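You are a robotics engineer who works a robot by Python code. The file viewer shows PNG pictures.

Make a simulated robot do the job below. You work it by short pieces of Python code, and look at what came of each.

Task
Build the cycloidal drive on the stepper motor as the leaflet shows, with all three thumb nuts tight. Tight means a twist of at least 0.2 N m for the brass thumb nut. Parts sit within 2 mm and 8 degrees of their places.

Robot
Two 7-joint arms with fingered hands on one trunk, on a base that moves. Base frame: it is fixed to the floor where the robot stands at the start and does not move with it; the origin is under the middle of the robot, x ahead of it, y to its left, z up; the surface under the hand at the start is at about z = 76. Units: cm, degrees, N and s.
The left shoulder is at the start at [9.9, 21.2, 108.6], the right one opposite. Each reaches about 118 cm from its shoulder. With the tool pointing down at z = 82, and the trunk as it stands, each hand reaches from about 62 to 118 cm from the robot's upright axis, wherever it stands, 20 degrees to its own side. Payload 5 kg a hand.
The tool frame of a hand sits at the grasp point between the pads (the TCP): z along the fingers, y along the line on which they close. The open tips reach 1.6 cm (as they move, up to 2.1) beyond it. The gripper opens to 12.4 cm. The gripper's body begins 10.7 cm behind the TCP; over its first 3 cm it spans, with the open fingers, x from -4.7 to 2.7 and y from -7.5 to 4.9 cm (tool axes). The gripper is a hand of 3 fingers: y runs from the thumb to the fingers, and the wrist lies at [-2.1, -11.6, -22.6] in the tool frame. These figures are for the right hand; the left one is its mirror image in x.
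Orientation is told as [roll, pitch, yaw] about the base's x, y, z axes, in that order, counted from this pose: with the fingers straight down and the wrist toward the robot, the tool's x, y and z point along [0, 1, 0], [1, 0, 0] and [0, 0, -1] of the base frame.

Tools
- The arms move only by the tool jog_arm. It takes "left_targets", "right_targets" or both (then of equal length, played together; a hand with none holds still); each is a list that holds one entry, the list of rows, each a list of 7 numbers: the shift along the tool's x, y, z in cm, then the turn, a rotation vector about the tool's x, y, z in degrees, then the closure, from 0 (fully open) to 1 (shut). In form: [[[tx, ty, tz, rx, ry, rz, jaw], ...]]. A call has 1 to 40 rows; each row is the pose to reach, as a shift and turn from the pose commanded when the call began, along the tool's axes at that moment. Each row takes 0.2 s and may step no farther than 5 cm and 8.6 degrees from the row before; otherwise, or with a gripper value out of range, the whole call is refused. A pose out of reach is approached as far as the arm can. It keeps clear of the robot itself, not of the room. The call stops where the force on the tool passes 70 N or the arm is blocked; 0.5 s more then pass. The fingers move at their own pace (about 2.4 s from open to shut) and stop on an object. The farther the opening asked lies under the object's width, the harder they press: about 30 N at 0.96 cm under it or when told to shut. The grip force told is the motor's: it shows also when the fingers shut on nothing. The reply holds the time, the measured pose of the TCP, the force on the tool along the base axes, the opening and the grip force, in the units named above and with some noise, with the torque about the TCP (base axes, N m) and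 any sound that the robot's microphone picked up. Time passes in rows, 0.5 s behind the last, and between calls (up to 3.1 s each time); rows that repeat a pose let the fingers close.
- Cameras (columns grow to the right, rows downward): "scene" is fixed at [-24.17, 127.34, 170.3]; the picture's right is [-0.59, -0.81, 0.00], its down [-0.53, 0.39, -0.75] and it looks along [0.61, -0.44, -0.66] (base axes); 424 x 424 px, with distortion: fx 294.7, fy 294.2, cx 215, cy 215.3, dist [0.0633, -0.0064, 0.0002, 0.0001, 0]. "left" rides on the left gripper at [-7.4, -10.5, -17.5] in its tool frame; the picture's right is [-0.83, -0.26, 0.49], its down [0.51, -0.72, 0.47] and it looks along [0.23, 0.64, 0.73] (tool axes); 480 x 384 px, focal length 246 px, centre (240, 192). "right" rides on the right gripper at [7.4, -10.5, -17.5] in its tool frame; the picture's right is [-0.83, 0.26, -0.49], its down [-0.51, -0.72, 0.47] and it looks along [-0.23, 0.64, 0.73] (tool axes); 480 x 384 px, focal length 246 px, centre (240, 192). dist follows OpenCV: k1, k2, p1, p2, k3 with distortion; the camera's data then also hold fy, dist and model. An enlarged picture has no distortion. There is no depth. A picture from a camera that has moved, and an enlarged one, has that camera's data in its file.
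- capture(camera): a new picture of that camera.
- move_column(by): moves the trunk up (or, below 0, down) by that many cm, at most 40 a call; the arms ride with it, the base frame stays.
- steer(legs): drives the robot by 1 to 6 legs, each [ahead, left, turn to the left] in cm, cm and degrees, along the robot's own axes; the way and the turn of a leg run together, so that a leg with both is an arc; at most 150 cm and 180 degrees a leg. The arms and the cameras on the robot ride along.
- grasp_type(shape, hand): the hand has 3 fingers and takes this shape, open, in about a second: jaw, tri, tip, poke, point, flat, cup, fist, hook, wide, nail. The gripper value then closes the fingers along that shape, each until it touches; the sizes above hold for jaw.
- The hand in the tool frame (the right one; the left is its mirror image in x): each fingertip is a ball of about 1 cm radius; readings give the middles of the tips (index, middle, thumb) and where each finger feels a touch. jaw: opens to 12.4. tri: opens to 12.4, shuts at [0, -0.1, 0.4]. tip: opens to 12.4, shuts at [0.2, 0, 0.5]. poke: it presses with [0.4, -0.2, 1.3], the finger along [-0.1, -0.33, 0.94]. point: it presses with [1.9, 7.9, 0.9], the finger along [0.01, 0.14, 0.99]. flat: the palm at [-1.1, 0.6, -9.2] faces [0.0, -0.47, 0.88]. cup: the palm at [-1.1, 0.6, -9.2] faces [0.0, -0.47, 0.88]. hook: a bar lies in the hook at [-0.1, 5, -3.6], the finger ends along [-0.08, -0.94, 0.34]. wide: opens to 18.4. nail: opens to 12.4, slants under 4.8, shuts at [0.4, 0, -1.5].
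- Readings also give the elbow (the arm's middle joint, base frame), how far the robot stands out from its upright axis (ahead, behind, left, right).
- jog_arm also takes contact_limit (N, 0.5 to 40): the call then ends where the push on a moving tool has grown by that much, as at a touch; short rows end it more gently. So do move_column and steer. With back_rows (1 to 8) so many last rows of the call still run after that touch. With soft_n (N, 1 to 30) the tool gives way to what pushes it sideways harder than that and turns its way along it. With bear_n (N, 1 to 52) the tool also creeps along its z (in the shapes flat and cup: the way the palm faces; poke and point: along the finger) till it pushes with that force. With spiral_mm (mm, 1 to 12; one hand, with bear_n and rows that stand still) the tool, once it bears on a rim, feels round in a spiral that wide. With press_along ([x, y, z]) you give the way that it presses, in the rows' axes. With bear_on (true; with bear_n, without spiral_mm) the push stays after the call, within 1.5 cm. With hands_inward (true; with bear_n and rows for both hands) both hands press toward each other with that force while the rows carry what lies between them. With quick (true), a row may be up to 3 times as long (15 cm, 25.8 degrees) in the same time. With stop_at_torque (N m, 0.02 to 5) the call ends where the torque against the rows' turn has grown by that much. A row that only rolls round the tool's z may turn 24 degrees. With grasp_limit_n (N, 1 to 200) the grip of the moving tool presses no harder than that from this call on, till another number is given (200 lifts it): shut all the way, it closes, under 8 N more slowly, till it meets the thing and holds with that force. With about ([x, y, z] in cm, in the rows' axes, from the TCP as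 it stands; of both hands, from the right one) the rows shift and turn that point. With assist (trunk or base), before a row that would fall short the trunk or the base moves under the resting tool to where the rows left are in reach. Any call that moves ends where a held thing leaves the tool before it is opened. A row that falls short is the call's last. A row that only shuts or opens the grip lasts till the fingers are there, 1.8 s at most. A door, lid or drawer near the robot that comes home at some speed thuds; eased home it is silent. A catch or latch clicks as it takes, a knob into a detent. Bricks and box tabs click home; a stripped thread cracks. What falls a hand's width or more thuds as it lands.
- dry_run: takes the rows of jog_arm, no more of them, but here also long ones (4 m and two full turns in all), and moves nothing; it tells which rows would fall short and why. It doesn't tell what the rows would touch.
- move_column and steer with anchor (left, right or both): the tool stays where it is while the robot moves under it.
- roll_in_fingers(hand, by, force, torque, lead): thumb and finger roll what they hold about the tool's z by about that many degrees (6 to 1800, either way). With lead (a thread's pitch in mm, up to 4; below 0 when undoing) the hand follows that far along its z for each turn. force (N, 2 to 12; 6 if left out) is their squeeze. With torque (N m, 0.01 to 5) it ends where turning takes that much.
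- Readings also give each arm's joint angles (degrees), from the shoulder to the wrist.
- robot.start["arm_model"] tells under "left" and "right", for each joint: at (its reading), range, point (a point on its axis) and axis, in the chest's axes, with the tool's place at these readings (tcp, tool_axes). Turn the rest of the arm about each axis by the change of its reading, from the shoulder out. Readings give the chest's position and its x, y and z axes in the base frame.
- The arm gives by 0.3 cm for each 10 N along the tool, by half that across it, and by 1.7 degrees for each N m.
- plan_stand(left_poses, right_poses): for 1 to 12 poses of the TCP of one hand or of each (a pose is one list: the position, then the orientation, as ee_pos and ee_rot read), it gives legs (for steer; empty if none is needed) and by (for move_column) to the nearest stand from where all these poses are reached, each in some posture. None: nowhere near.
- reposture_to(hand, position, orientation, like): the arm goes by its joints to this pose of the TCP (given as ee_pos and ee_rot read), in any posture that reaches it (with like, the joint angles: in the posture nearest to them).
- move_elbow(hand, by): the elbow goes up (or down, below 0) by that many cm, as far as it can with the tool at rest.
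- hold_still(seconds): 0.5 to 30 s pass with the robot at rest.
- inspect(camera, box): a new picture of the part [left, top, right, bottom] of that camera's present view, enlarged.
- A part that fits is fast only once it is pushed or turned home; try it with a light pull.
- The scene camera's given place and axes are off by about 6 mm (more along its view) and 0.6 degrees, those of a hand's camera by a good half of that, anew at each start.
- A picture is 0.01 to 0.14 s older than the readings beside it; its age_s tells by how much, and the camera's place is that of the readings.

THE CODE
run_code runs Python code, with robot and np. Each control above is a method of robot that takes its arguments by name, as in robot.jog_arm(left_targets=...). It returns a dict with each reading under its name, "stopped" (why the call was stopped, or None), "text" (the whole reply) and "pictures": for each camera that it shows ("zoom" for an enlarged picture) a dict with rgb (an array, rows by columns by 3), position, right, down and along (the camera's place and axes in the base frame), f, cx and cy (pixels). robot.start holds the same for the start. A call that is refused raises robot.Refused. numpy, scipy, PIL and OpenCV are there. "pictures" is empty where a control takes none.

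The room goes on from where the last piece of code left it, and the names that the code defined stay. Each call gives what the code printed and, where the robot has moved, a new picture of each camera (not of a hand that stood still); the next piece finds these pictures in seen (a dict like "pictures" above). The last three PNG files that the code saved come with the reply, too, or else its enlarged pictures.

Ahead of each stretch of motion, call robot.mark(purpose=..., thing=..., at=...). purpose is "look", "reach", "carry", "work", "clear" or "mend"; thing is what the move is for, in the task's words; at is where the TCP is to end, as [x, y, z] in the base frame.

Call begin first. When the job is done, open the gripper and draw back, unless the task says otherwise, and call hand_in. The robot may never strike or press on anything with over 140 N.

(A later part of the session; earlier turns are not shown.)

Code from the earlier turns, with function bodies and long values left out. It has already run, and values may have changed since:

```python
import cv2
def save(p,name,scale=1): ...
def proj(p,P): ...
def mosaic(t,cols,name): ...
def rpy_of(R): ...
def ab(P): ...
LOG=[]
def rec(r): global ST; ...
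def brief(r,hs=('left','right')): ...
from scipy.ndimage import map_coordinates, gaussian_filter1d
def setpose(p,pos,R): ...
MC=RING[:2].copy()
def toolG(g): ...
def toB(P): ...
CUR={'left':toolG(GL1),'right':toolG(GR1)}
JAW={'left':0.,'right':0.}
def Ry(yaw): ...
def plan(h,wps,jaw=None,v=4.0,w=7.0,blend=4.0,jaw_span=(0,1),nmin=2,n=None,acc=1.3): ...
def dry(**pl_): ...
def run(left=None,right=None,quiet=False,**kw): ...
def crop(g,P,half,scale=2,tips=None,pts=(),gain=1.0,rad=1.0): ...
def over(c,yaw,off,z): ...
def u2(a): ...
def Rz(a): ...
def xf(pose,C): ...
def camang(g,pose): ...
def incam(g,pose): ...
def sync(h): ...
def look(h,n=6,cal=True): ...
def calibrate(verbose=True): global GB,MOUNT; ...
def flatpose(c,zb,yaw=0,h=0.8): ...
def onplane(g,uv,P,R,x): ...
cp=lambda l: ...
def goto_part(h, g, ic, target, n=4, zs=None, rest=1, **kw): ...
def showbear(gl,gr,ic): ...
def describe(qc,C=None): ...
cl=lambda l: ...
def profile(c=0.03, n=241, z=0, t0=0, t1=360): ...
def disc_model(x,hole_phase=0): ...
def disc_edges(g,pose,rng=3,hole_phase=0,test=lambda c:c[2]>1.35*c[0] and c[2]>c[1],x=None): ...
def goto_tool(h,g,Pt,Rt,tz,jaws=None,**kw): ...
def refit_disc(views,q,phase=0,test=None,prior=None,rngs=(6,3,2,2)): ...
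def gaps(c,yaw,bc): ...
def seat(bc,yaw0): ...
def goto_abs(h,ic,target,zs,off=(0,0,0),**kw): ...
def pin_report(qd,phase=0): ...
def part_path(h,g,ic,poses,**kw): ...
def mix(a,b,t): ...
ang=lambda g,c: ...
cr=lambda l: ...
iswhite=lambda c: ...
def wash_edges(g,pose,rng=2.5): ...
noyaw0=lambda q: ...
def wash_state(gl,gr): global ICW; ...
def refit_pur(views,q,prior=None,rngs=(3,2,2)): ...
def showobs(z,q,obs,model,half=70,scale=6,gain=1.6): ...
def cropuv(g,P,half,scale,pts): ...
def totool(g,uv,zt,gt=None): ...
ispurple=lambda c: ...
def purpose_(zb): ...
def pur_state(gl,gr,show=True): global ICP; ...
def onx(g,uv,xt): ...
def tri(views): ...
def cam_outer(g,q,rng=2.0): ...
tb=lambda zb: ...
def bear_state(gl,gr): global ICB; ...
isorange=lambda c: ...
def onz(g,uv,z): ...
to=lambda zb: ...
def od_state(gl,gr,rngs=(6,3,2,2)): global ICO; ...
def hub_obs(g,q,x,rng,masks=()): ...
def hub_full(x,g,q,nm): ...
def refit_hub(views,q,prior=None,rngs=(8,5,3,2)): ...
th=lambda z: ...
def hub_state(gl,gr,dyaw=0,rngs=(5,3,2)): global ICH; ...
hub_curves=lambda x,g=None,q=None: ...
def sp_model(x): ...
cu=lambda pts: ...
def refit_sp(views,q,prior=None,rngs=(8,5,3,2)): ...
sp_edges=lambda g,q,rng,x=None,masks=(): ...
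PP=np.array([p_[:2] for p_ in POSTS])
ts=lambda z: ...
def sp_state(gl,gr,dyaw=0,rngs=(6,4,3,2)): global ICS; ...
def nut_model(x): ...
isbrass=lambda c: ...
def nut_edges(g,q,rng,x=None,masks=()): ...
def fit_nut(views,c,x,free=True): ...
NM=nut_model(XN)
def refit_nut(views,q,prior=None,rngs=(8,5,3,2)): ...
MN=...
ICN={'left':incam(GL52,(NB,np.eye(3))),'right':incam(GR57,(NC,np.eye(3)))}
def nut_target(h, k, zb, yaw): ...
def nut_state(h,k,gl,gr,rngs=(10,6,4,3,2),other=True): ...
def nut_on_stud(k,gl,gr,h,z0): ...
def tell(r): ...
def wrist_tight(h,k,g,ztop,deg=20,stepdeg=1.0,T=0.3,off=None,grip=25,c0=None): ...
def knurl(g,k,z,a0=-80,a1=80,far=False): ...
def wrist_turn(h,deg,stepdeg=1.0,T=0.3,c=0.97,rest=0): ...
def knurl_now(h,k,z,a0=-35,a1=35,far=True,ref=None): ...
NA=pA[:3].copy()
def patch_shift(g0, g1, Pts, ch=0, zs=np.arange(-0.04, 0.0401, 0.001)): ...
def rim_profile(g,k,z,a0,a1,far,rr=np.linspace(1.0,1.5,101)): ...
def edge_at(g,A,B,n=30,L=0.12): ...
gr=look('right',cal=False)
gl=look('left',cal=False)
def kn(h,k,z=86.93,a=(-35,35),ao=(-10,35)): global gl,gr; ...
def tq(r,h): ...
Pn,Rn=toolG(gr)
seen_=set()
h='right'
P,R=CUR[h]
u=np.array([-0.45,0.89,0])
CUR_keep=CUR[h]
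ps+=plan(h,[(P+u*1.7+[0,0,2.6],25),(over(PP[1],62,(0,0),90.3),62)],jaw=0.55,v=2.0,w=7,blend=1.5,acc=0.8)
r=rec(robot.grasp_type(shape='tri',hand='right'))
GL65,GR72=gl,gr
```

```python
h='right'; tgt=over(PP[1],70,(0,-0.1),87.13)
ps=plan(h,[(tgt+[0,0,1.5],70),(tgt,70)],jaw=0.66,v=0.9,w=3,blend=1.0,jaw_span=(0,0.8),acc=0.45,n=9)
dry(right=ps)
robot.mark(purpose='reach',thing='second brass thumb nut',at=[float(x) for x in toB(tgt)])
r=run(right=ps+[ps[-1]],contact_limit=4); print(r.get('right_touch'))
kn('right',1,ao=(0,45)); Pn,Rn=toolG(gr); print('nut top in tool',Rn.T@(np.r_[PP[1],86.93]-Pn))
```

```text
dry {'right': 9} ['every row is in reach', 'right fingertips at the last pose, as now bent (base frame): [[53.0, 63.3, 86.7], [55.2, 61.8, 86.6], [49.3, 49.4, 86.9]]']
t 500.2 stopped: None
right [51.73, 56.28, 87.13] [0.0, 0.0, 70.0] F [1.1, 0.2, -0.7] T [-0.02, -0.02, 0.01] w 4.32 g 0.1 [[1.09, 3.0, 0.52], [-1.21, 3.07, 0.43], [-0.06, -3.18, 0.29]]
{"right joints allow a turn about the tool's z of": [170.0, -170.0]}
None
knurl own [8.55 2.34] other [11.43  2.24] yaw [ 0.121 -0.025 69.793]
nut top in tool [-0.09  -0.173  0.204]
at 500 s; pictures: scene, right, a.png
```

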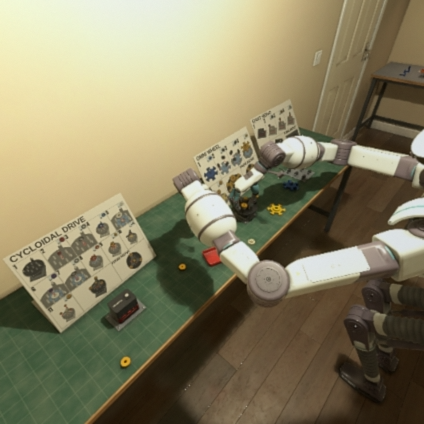

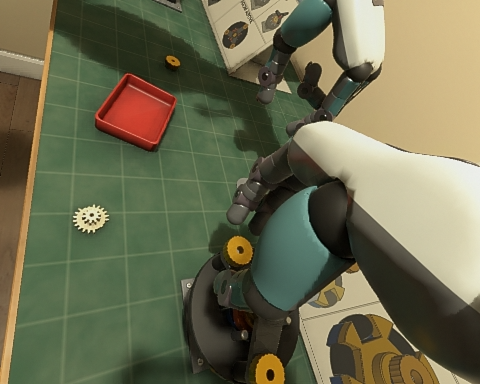

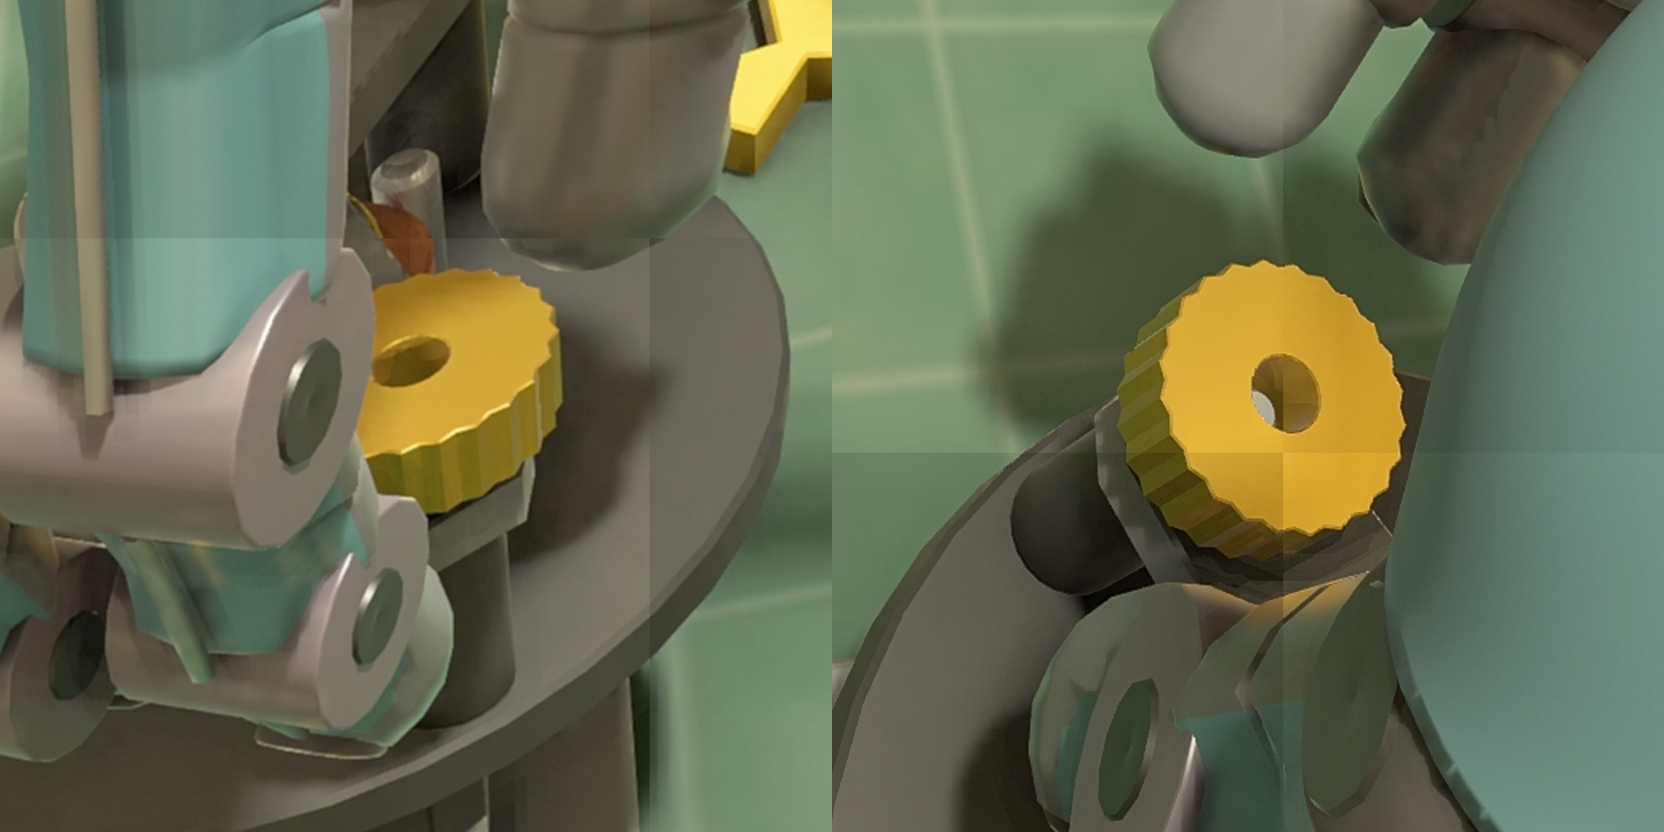

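```python
h='right'; P,R=CUR[h]; d=R@np.array([-0.03,-0.24,0.03])
ps=[(P+d*0.6,R,0.70),(P+d,R,0.75),(P+d,R,0.8),(P+d,R,0.85),(P+d,R,1.0),(P+d,R,1.0),(P+d,R,1.0)]
robot.mark(purpose='work',thing='second brass thumb nut',at=[float(x) for x in toB(P+d)])
r=run(right=ps,grasp_limit_n=60); tq(r,'right')
kn('right',1,ao=(0,45)); Pn,Rn=toolG(gr); print('nut top in tool',Rn.T@(np.r_[PP[1],86.93]-Pn)); GL66,GR73=gl,gr
```

```text
t 502.4 stopped: None
right [51.62, 55.94, 86.97] [0.0, 0.0, 70.0] F [-2.5, -4.5, -0.4] T [0.03, -0.02, 0.02] w 1.86 g 30.4 [[1.18, 1.75, 0.36], [-1.43, 1.64, 0.32], [0.06, -1.72, 0.36]]
{'left_mean force': [0.03, 0.05, -0.32], 'right_mean force': [-1.27, -2.37, 0.2], 'right_touch': [[0.85, 1.26, 0.41], [-0.9, 1.17, 0.27], [0.0, -1.06, 0.25]], "right joints allow a turn about the tool's z of": [170.0, -170.0]}
502.4 None [0.0, 0.0, 70.0] T [0.03, -0.02, 0.02] F [-2.5, -4.5, -0.4] 30.4 [[0.85, 1.26, 0.41], [-0.9, 1.17, 0.27], [0.0, -1.06, 0.25]] [[1.18, 1.75, 0.36], [-1.43, 1.64, 0.32], [0.06, -1.72, 0.36]]
knurl own [nan nan] other [nan nan] yaw [ 0.127  0.004 69.798]
nut top in tool [-0.086  0.238  0.088]
at 502 s; pictures: scene, right, a.png
```

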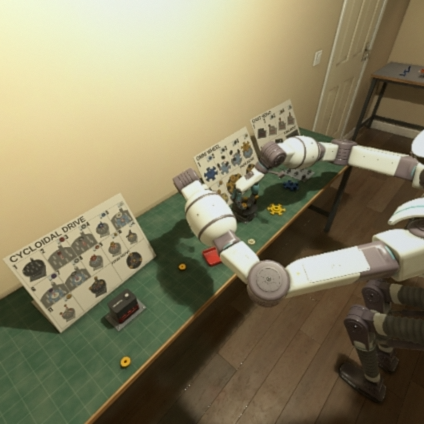

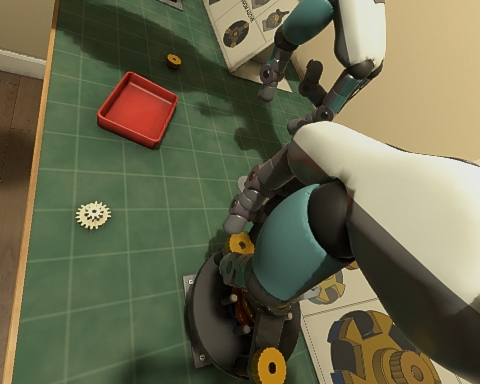

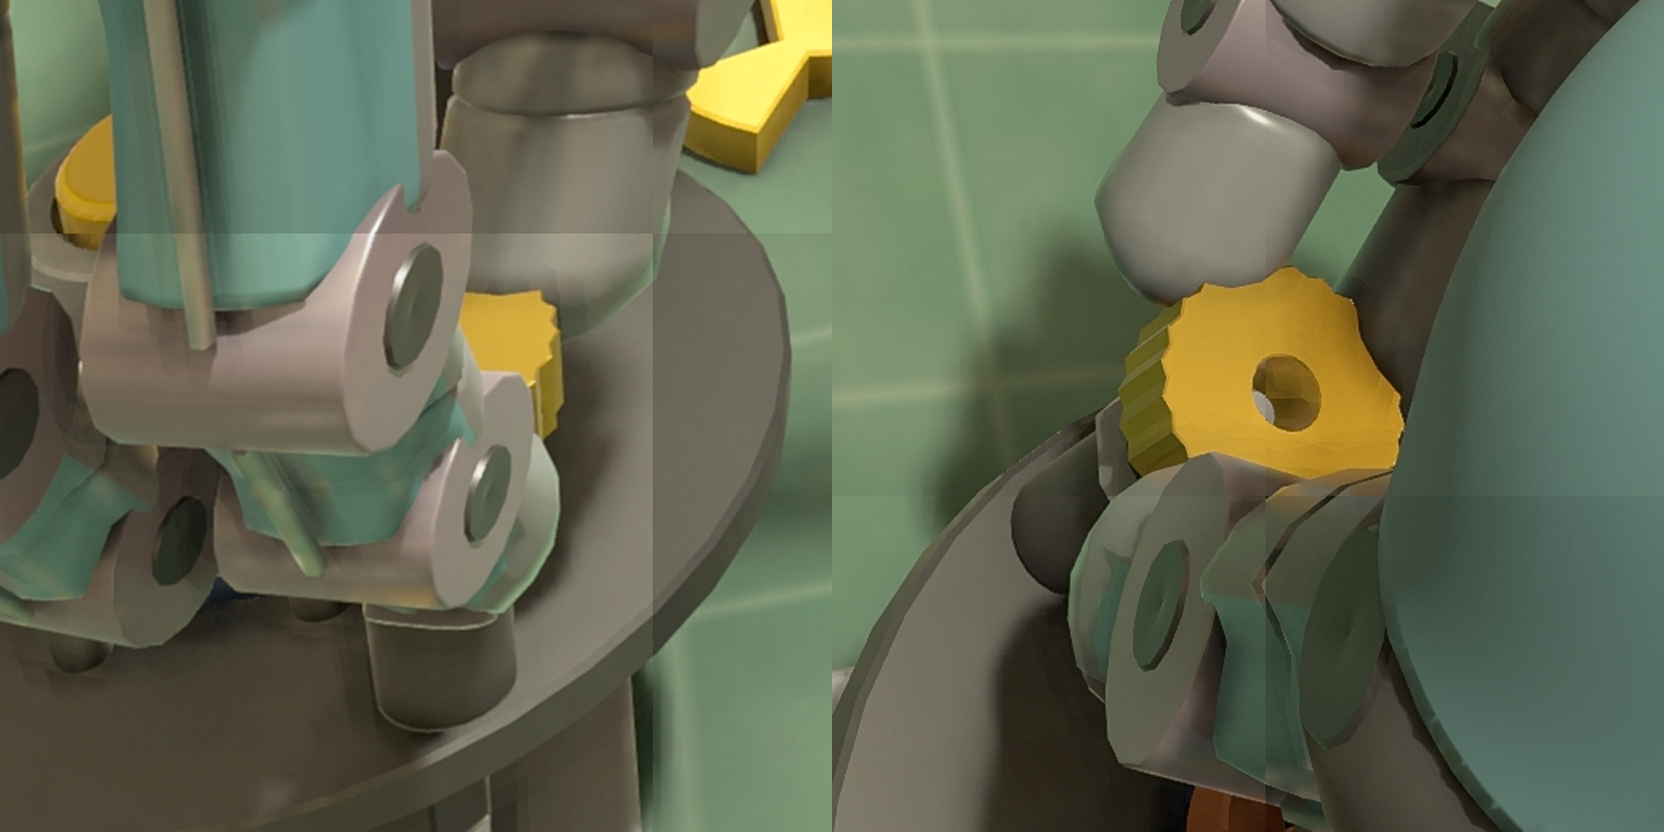

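```python
def turn3(h,deg,ax,stepdeg=1.0,T=0.32,c=1.0,dz=0.0):
    P,R=CUR[h]; A=P+R@np.array([ax[0],ax[1],0]); ps=[]
    for a in np.arange(stepdeg,deg+1e-6,stepdeg): Q=Rz(-a); ps.append((A+Q@(P-A)+[0,0,dz*a/deg],Q@R,c))
    return run(**{h:ps},stop_at_torque=T,quiet=True)
def knurl2(g,k,z,a0,a1,rr=np.linspace(1.1,1.34,49)):
    # knurl phase from the top rim between world angles a0..a1, robust to any background
    th=np.arange(a0,a1,0.5)
    X=np.r_[PP[k],z-0.01]+rr[None,:,None]*np.array([u2(t) for t in th])[:,None,:]
    uv=(proj(g,X.reshape(-1,3))-0.5).astype(np.float32).reshape(len(th),len(rr),2)
    I=cv2.remap(g['rgb'],uv[...,0],uv[...,1],cv2.INTER_CUBIC).astype(float)
    a=I[:,:4].mean(1); b=I[:,-4:].mean(1); dd=a-b
    m=((I-b[:,None])*dd[:,None]).sum(2)/((dd*dd).sum(1)[:,None]+1)
    e=np.clip(m,0,1).sum(1); e-=gaussian_filter1d(e,15); c=(e*np.exp(24j*np.radians(th))).sum()
    return round(np.degrees(np.angle(c))/24%15,2),round(abs(c)/len(th),2)
def own(g,k,z=86.93):
    y=rpy_of(toolG(g)[1])[2]; a=camang(g,(np.r_[PP[k],z],np.eye(3)))
    return [knurl2(g,k,z,a+a0,a+a0+30) for a0 in (-90,-60,-30,-15)]
print('before',own(GR72,1),own(GR73,1))
r=turn3('right',18,(-0.07,0.2),dz=0.05); tq(r,'right')
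kn('right',1,ao=(0,45)); print(own(gr,1)); Pn,Rn=toolG(gr); print('nut top in tool',Rn.T@(np.r_[PP[1],86.93]-Pn)); GL67,GR74=gl,gr
```

```text
before [(np.float64(8.87), np.float64(2.14)), (np.float64(8.71), np.float64(2.25)), (np.float64(9.15), np.float64(2.15)), (np.float64(8.73), np.float64(2.08))] [(np.float64(11.44), np.float64(1.9)), (np.float64(9.14), np.float64(2.36)), (np.float64(9.2), np.float64(1.76)), (np.float64(2.73), np.float64(0.31))]
506.3 None [0.1, 0.3, 52.6] T [-0.06, 0.0, 0.21] F [-5.9, -3.6, 1.0] 30.8 [[0.77, 1.17, 0.31], [-0.9, 1.04, 0.41], [-0.18, -0.93, 0.22]] [[1.33, 1.55, 0.33], [-1.43, 1.64, 0.32], [-0.25, -1.65, 0.19]]
knurl own [2.49 2.03] other [11.39  0.7 ] yaw [ 0.228  0.267 52.509]
[(np.float64(7.63), np.float64(2.62)), (np.float64(8.38), np.float64(2.29)), (np.float64(8.27), np.float64(2.38)), (np.float64(7.66), np.float64(1.28))]
nut top in tool [-0.105  0.23   0.091]
at 506 s; pictures: scene, right, a.png
```

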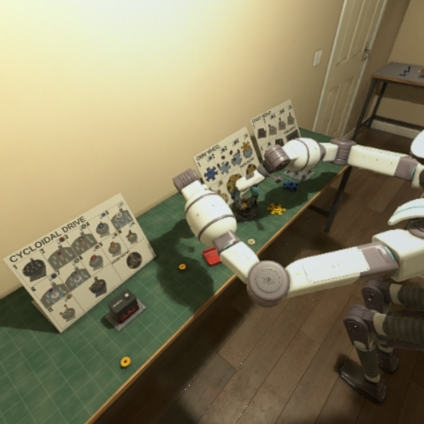

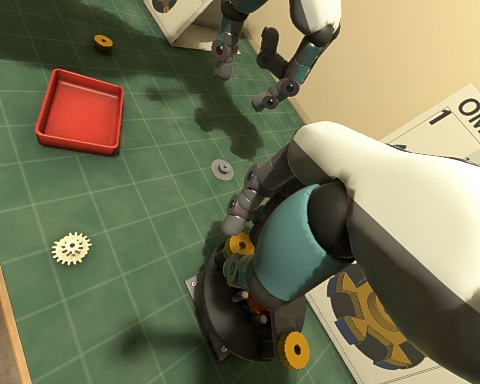

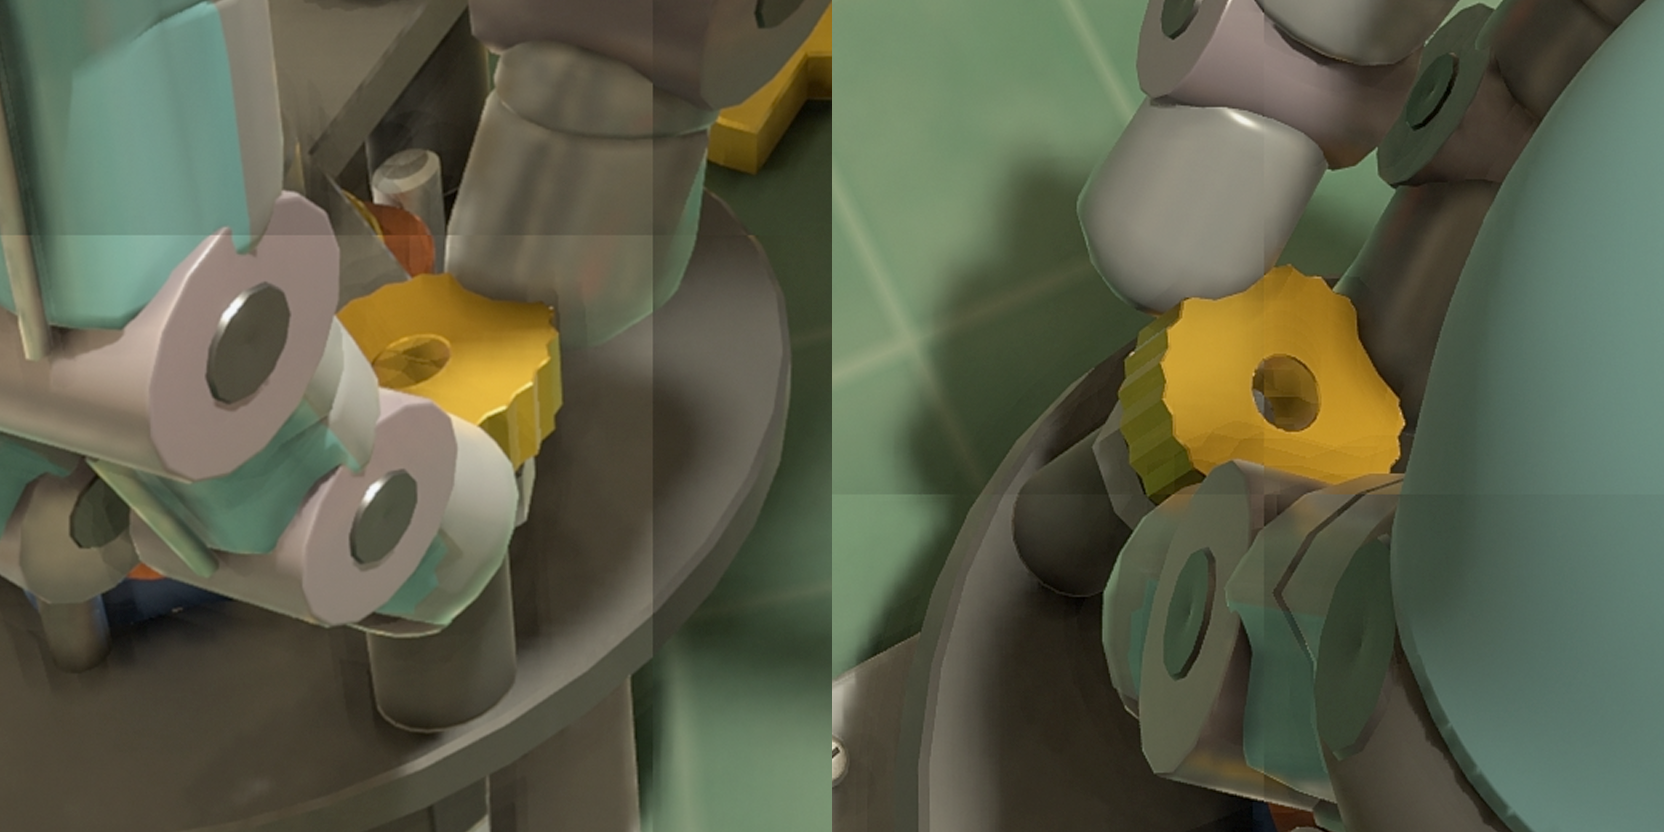

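```python
r=turn3('right',6,(-0.07,0.2),dz=0.03,stepdeg=1.5,T=0.15); tq(r,'right')
kn('right',1,ao=(0,45)); print(own(gr,1)); Pn,Rn=toolG(gr); print('nut top in tool',Rn.T@(np.r_[PP[1],86.93]-Pn)); GL68,GR75=gl,gr
```

```text
507.3 None [0.2, 0.1, 46.8] T [0.03, 0.02, 0.24] F [-4.0, -0.7, 0.6] 30.2 [[0.71, 1.23, 0.43], [-0.87, 1.18, 0.28], [-0.16, -0.93, 0.29]] [[1.23, 1.66, 0.41], [-1.43, 1.64, 0.32], [-0.2, -1.64, 0.15]]
knurl own [10.21  0.75] other [0.15 2.53] yaw [ 0.198  0.169 46.78 ]
[(np.float64(0.89), np.float64(2.63)), (np.float64(1.6), np.float64(2.34)), (np.float64(0.53), np.float64(2.45)), (np.float64(1.23), np.float64(1.09))]
nut top in tool [-0.09   0.267  0.109]
at 507 s; pictures: scene, right, a.png
```

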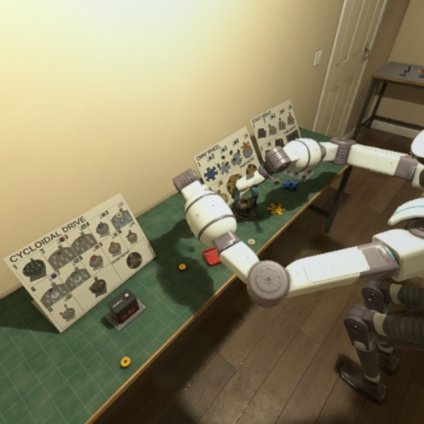

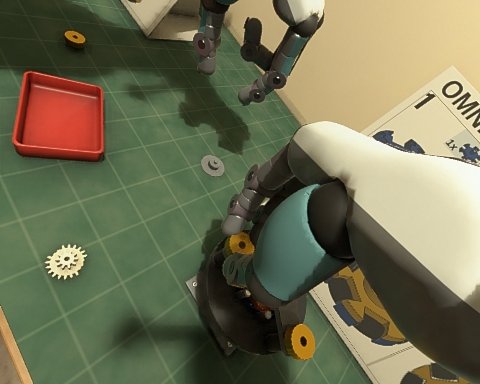

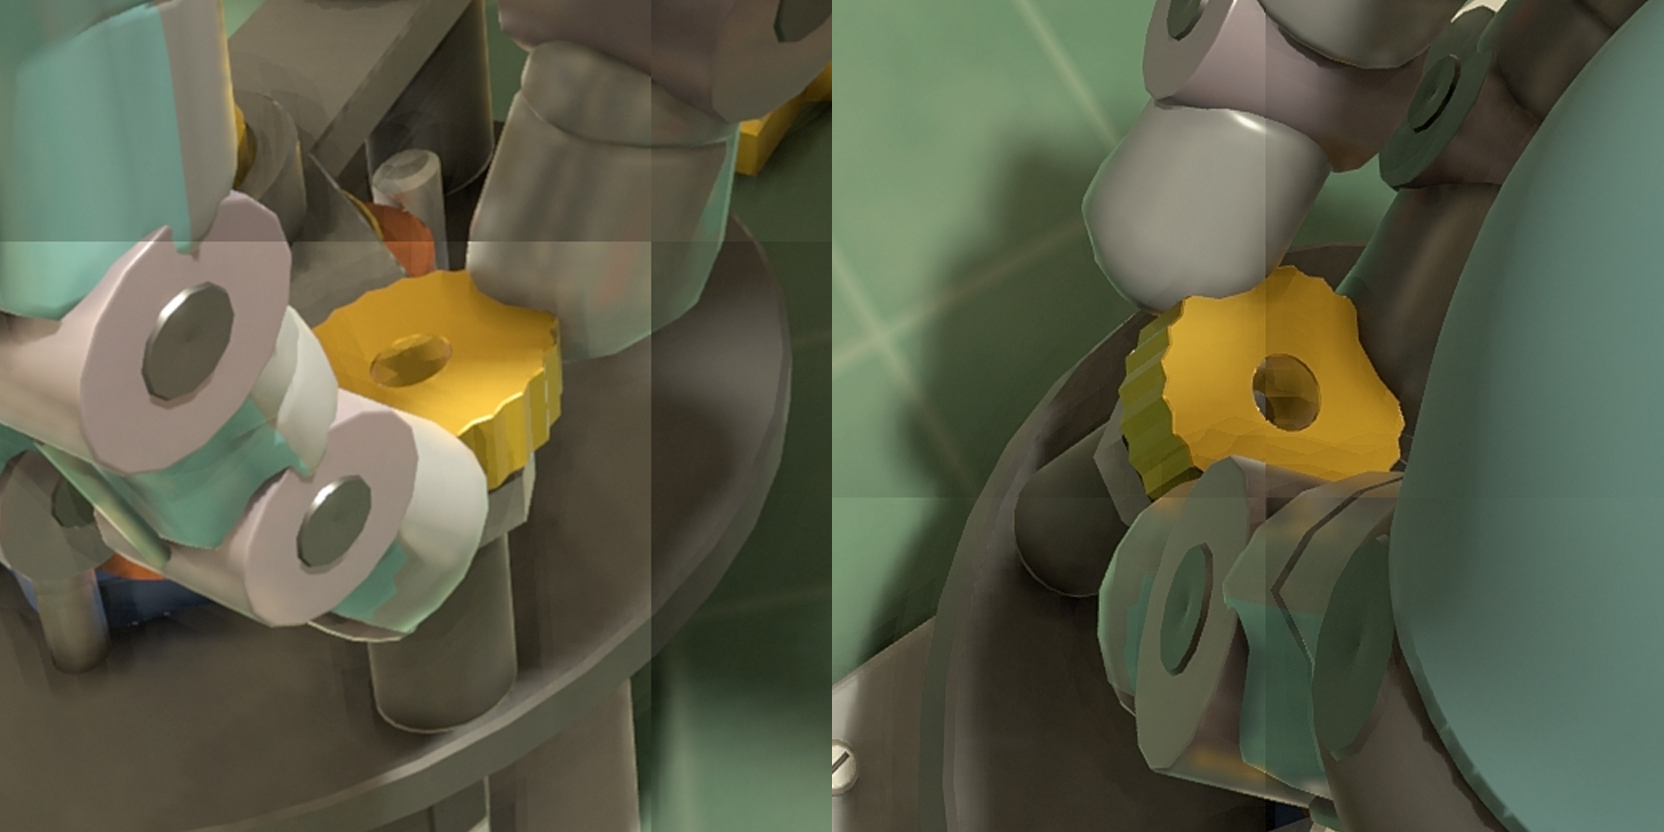

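```python
r=turn3('right',7.5,(-0.07,0.2),dz=0.04,stepdeg=1.5,T=0.12); tq(r,'right')
kn('right',1,ao=(0,45)); print(own(gr,1)); Pn,Rn=toolG(gr); print('nut top in tool',Rn.T@(np.r_[PP[1],86.93]-Pn)); GL69,GR76=gl,gr
```

```text
508.5 None [0.3, 0.1, 39.2] T [0.02, 0.0, 0.26] F [-3.8, -4.5, 0.0] 29.5 [[0.75, 1.19, 0.41], [-0.93, 1.09, 0.32], [-0.06, -1.02, 0.27]] [[1.23, 1.66, 0.41], [-1.43, 1.64, 0.32], [-0.07, -1.73, 0.37]]
knurl own [0.39 0.88] other [6.92 2.16] yaw [ 0.299  0.169 39.145]
[(np.float64(6.62), np.float64(2.32)), (np.float64(7.52), np.float64(2.04)), (np.float64(6.12), np.float64(2.04)), (np.float64(7.58), np.float64(1.81))]
nut top in tool [-0.103  0.242  0.114]
at 508 s; pictures: scene, right, a.png
```

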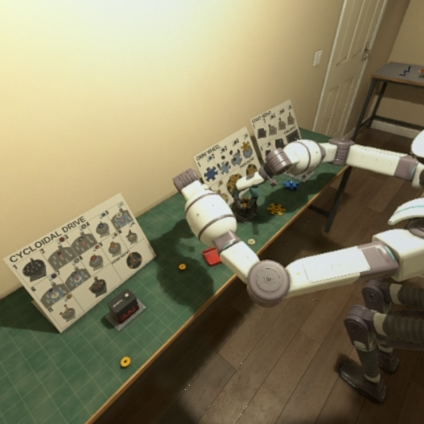

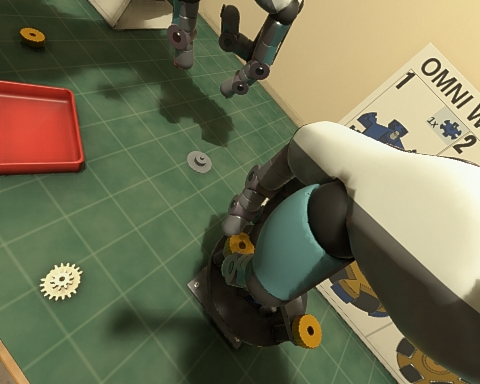

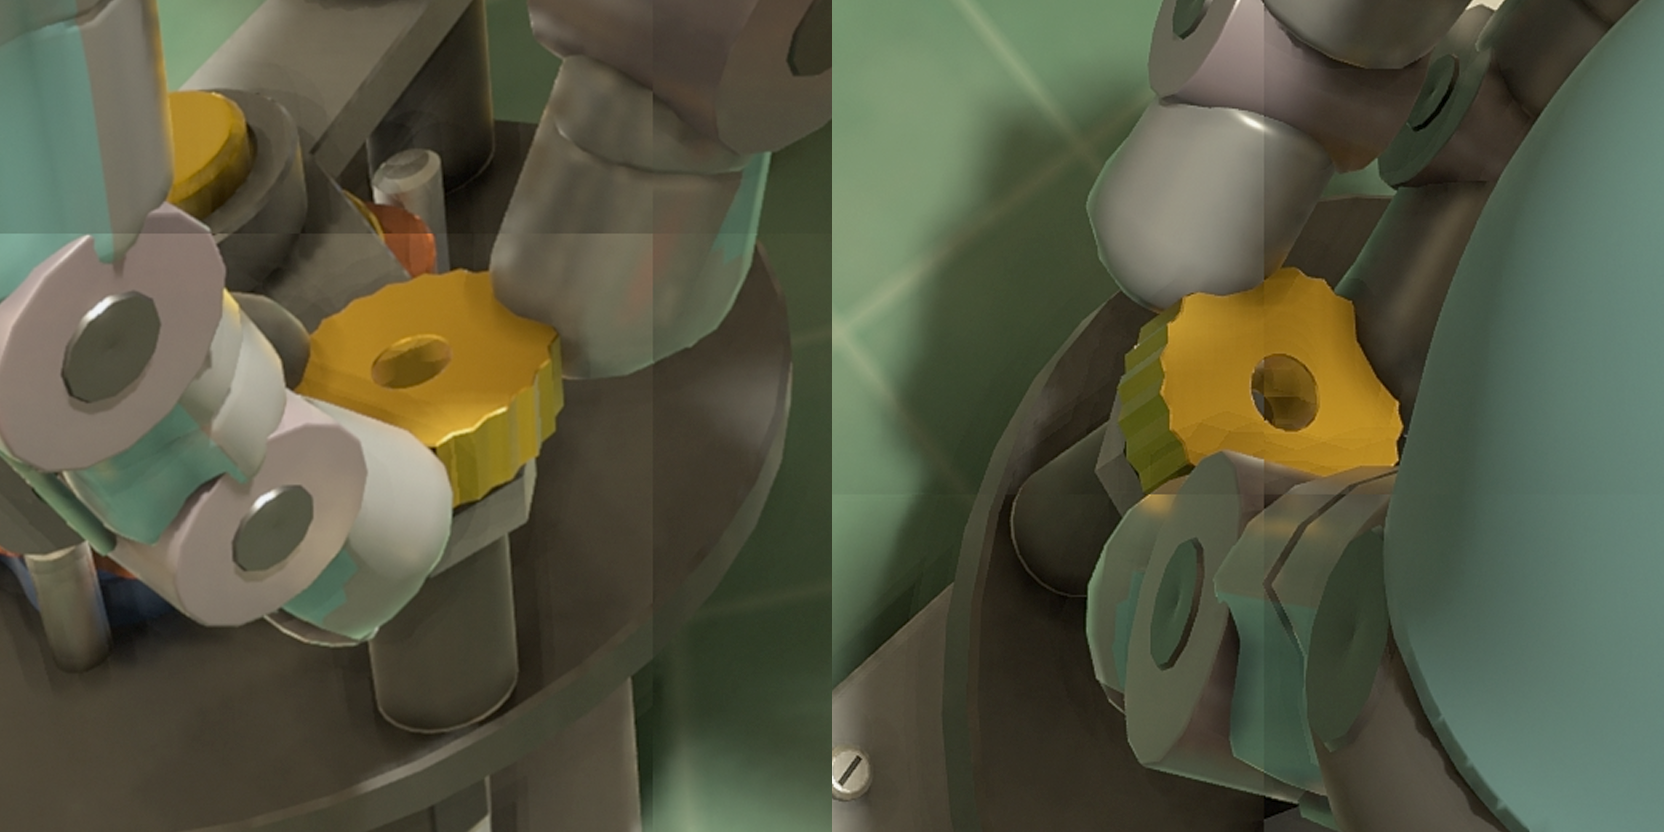

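```python
def camat(h,g,P,yaw):
    R=Ry(yaw); return setpose(dict(g),P+R@MOUNT[h][0],R@MOUNT[h][1])
sc=GR76['rgb'].shape[1]/480
for P,y in (((52,38,90),45),((50,36,90),45),((52,36,90),35),((50,38,90),30),((54,36,90),40)):
    c=camat('right',GR76,np.array(P,float),y); d=c['position']-np.r_[PP[0],87]
    print(P,y,(proj(c,np.r_[PP[0],87])[0]/sc).round(0),'az',np.degrees(np.arctan2(d[1],d[0])).round(0),'dist',np.linalg.norm(d).round(1))
print(NA, CUR['left'])
for y in (-25,-40,-55):
    T=over(NA,y,(-0.1,0),78.05); ps=plan('left',[(T+[0,0,5],y),(T,y)],jaw=0.705); r=dry(left=ps)
print('leaflet a of NA',ab(NA))
mosaic([crop(GR76,NA,200,2,gain=1.3)],1,'a.png')
save(seen['right'],'b.png',2)
```

```text
(52, 38, 90) 45 [233. 129.] az -140.0 dist 33.8
(50, 36, 90) 45 [239. 118.] az -140.0 dist 36.1
(52, 36, 90) 35 [204. 110.] az -141.0 dist 33.9
(50, 38, 90) 30 [212. 116.] az -148.0 dist 33.7
(54, 36, 90) 40 [203. 114.] az -136.0 dist 33.2
[44.943 93.249 77.3  ] (array([58.056, 75.005, 88.564]), array([[ 0.705,  0.709,  0.002],
       [ 0.709, -0.705,  0.003],
       [ 0.003, -0.001, -1.   ]]))
dry {'left': 10} ['every row is in reach', 'left fingertips at the last pose, as now bent (base frame): [[47.3, 92.3, 77.6], [45.0, 94.9, 83.8], [42.2, 94.8, 77.8]]']
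dry {'left': 10} ['every row is in reach', 'left fingertips at the last pose, as now bent (base frame): [[46.9, 91.7, 77.6], [45.4, 94.8, 83.8], [42.6, 95.4, 77.8]]']
dry {'left': 10} ['every row is in reach', 'left fingertips at the last pose, as now bent (base frame): [[46.4, 91.2, 77.6], [45.7, 94.6, 83.8], [43.2, 95.9, 77.8]]']
leaflet a of NA [64.626 80.862 77.3  ]
at 508 s; pictures: scene, a.png, b.png
```

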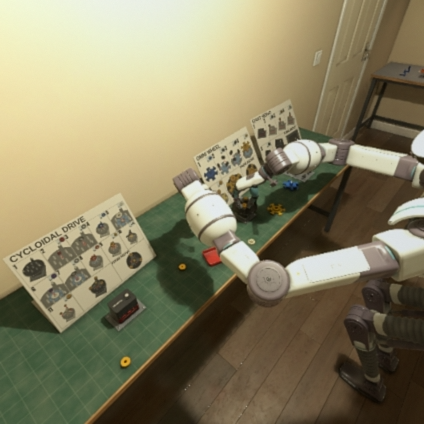

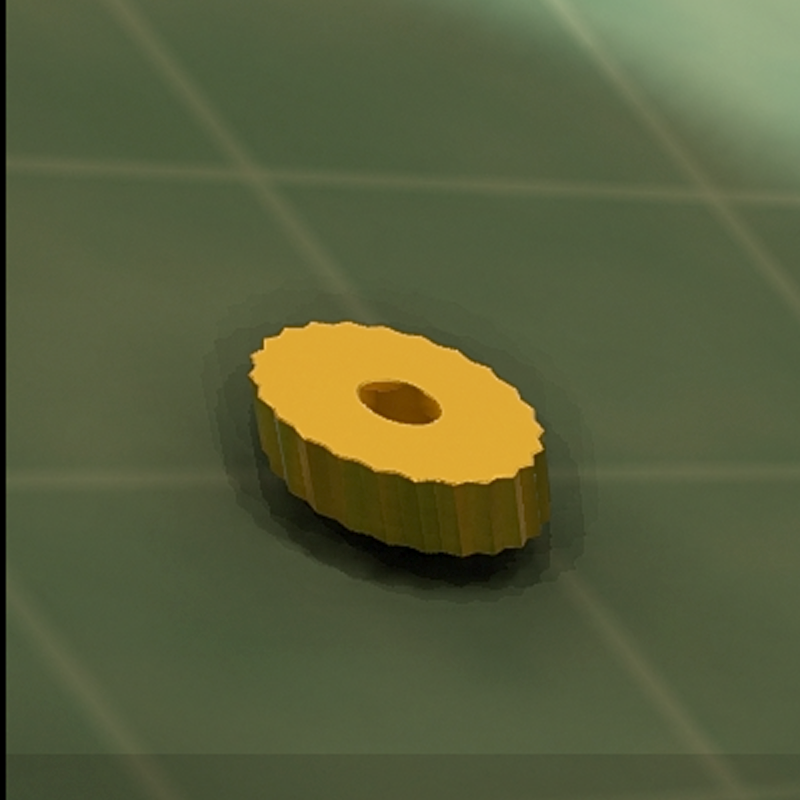

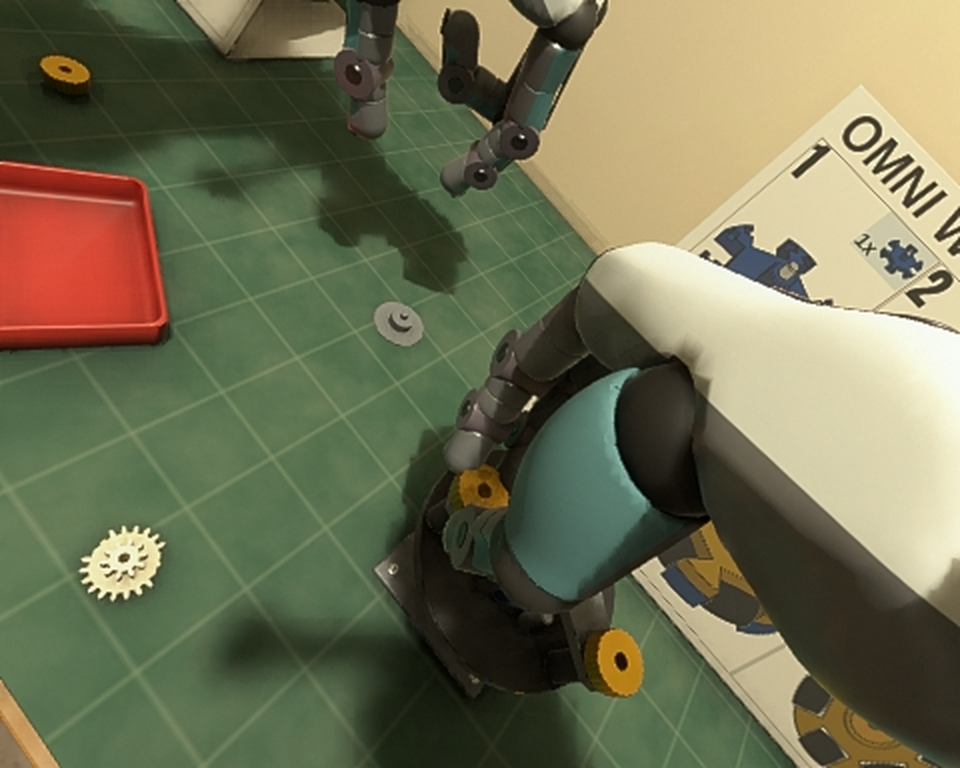

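```python
P,R=CUR['right']; RW2=np.array([52,36,90.3])
pr=[(P,R,0.78),(P,R,0.72),(P,R,0.69),(P+[0,0,0.5],R,0.68)]
keep=CUR['right']; CUR['right']=(pr[-1][0],R); JAW['right']=0.68
pr+=plan('right',[(np.r_[P[:2],90.6],None),(RW2,35)],jaw=0.68,v=3.5,blend=1.6,acc=1.0)
CUR['right']=keep; JAW['right']=1.0
T=over(NA,-45,(-0.1,0),78.05)
pl=plan('left',[(T+[0,0,5],-45),(T,-45)],jaw=0.705,v=3.2,blend=3.5,acc=0.8,n=len(pr))
dry(left=pl+[pl[-1]]*(max(len(pr),len(pl))-len(pl)),right=pr+[pr[-1]]*(max(len(pr),len(pl))-len(pr)))
robot.mark(purpose='reach',thing='third brass thumb nut',at=[float(x) for x in toB(T)])
r=run(left=pl,right=pr,grasp_limit_n=6)
gl=look('left'); gr=look('right'); GL70,GR77=gl,gr
q=refit_nut([(gl,MN['left'])],(NA.copy(),np.eye(3)),prior=lambda q_:np.r_[(q_[0][2]-77.3)*300,q_[1][:2,2]*300]); NA3=q[0].copy()
Pn,Rn=toolG(gl); print('nut top in tool',Rn.T@(q[0]-Pn))
mosaic([crop(gl,q[0],260,1.6,gain=1.3,pts=[xf(q,C) for C in NM]),crop(gr,np.r_[MC,85],416,1.0,gain=1.3)],2,'a.png')
```

```text
dry {'left': 14, 'right': 14} ['every row is in reach', 'left fingertips at the last pose, as now bent (base frame): [[46.8, 91.5, 77.6], [45.5, 94.8, 83.8], [42.8, 95.6, 77.8]]', 'right fingertips at the last pose, as now bent (base frame): [[52.6, 38.2, 89.8], [54.1, 36.1, 89.9], [50.6, 35.2, 89.9]]']
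t 512.6 stopped: None
left [44.84, 93.67, 77.98] [-0.1, 0.0, -44.8] F [0.3, 0.5, 0.4] T [0.05, 0.0, 0.02] w 3.79 g 0.0 [[-0.11, 2.8, 0.5], [1.27, -0.4, -5.72], [-0.03, -2.89, 0.25]]
right [51.77, 36.06, 90.31] [-0.1, 0.0, 35.3] F [0.4, 0.6, -0.4] T [-0.03, 0.01, 0.02] w 4.05 g 0.0 [[1.29, 2.92, 0.48], [-1.34, 3.0, 0.48], [0.03, -3.01, 0.43]]
{"left joints allow a turn about the tool's z of": [110.0, -220.0], "right joints allow a turn about the tool's z of": [120.0, -220.0]}
grid n 450 sd [0. 0. 0.]
left tool in G [45.029 93.318 77.965] [ -0.043   0.051 -44.921] | real-commanded [ 0.018  0.001 -0.067] [0.061 0.003 0.092]
grid n 729 sd [0. 0. 0.]
right tool in G [51.812 35.829 90.323] [-0.096  0.01  35.239] | real-commanded [-0.127 -0.147  0.085] [-0.164 -0.036  0.247]
209 pose [44.941 93.252 77.3  ] rpy [-0.  -0.4 -0. ] axis [-0.008  0.     1.   ] sd px 0.61 +- [0.002 0.001 0.002] [0.1 0.2 0.2]
nut top in tool [-0.109 -0.015  0.665]
at 513 s; pictures: scene, right, left, a.png
```

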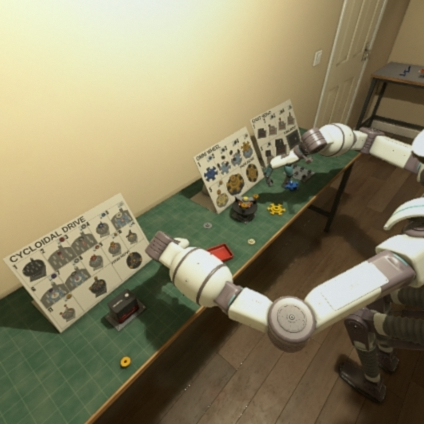

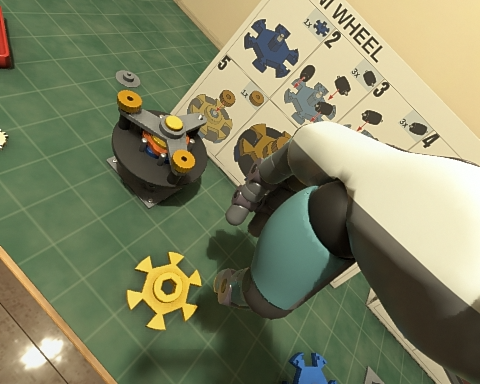

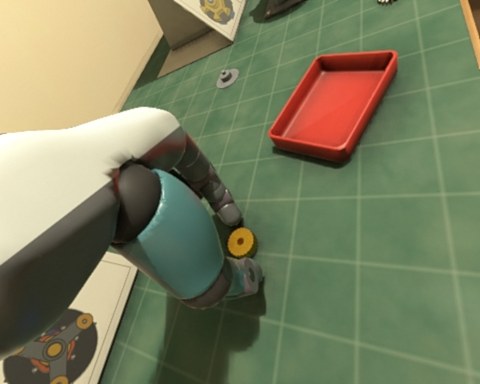

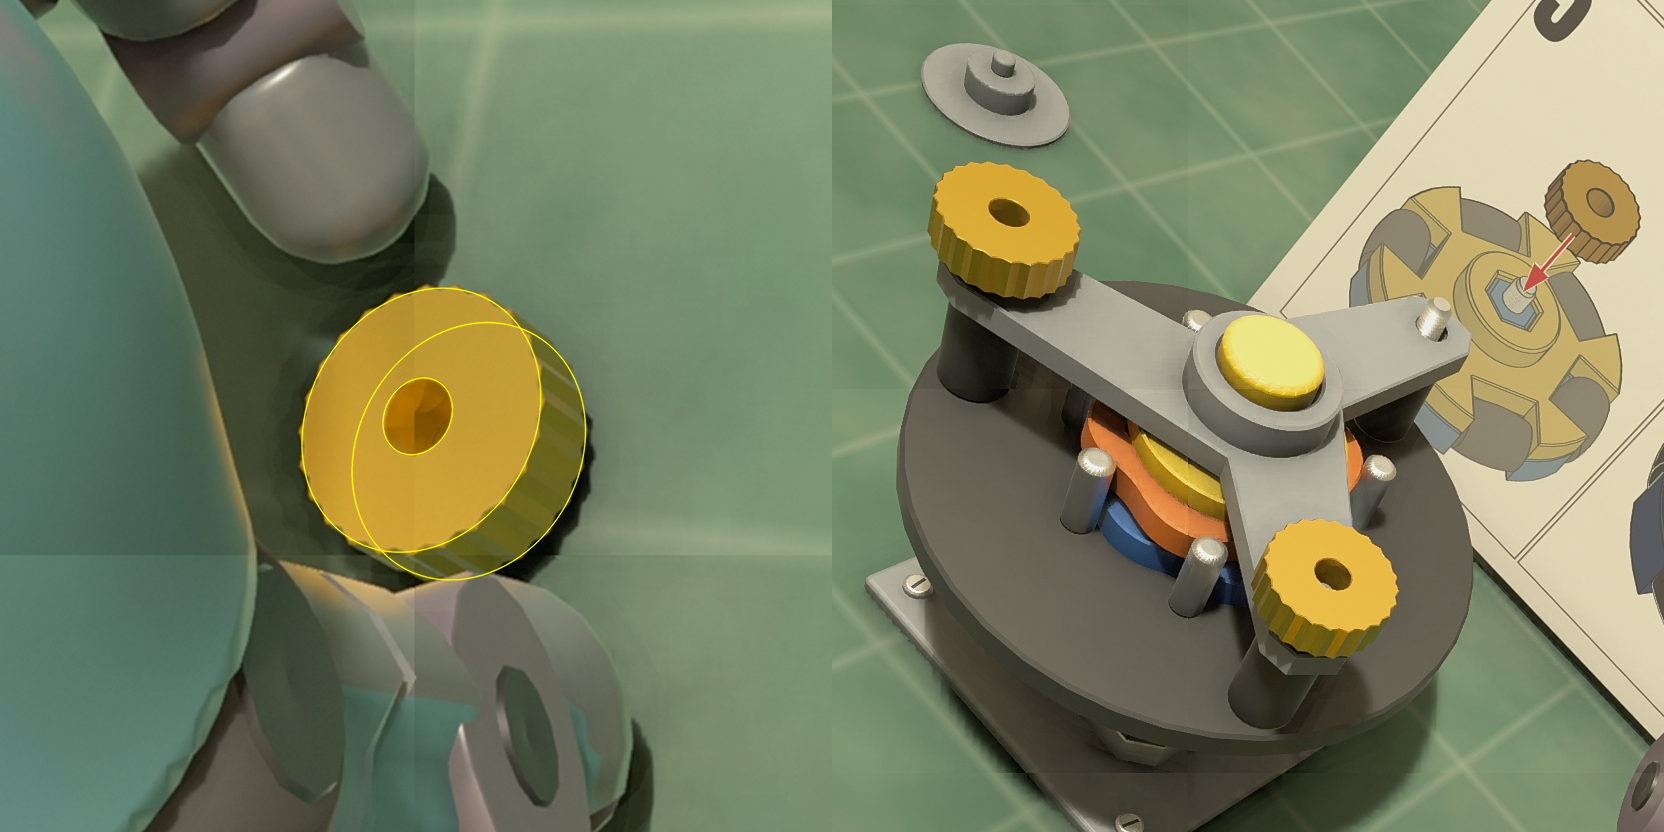

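```python
h='left'; P,R=CUR[h]; P2=P+[0,0,-0.2]
robot.mark(purpose='reach',thing='third brass thumb nut',at=[float(x) for x in toB(P2)])
r=run(left=[(P2,R,c) for c in (0.705,0.705,0.705,0.74,0.775,0.81,0.86,0.86)],bear_n=2,grasp_limit_n=6); print(r.get('left_touch'))
gl=look('left',cal=False); GL71=gl
q=refit_nut([(gl,MN['left'])],(NA3.copy(),np.eye(3)),prior=lambda q_:np.r_[(q_[0][2]-77.3)*100]); 
Pn,Rn=toolG(gl); print('nut top in tool',Rn.T@(q[0]-Pn)); ICN['left']=incam(gl,q)
mosaic([crop(gl,q[0],260,1.6,gain=1.3,pts=[xf(q,C) for C in NM])],1,'a.png')
```

```text
t 515.2 stopped: None
left [44.9, 93.48, 77.7] [0.0, -0.1, -44.8] F [-0.2, 0.2, 2.0] T [-0.07, -0.04, 0.0] w 2.44 g 5.7 [[-0.2, 1.93, 0.5], [1.15, -0.31, -6.94], [-0.09, -2.24, 0.29]]
{'left_mean force': [0.35, -0.1, 1.97], 'left_touch': [[-0.26, 1.43, 0.81], None, [0.06, -1.31, 0.32]], 'right_mean force': [-0.02, 0.06, -0.12], "left joints allow a turn about the tool's z of": [110.0, -220.0]}
[[-0.26, 1.43, 0.81], None, [0.06, -1.31, 0.32]]
grid n 438 sd [0. 0. 0.]
left tool in G [45.053 93.221 77.61 ] [ -0.024  -0.004 -44.917] | real-commanded [-0.015 -0.096  0.008] [-0.055  0.006  0.111]
195 pose [44.95  93.246 77.3  ] rpy [ 0.3 -0.5 -0. ] axis [-0.009 -0.005  1.   ] sd px 0.83 +- [0.006 0.002 0.008] [0.5 0.3 0.2]
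nut top in tool [-0.055 -0.09   0.31 ]
at 515 s; pictures: scene, left, a.png
```

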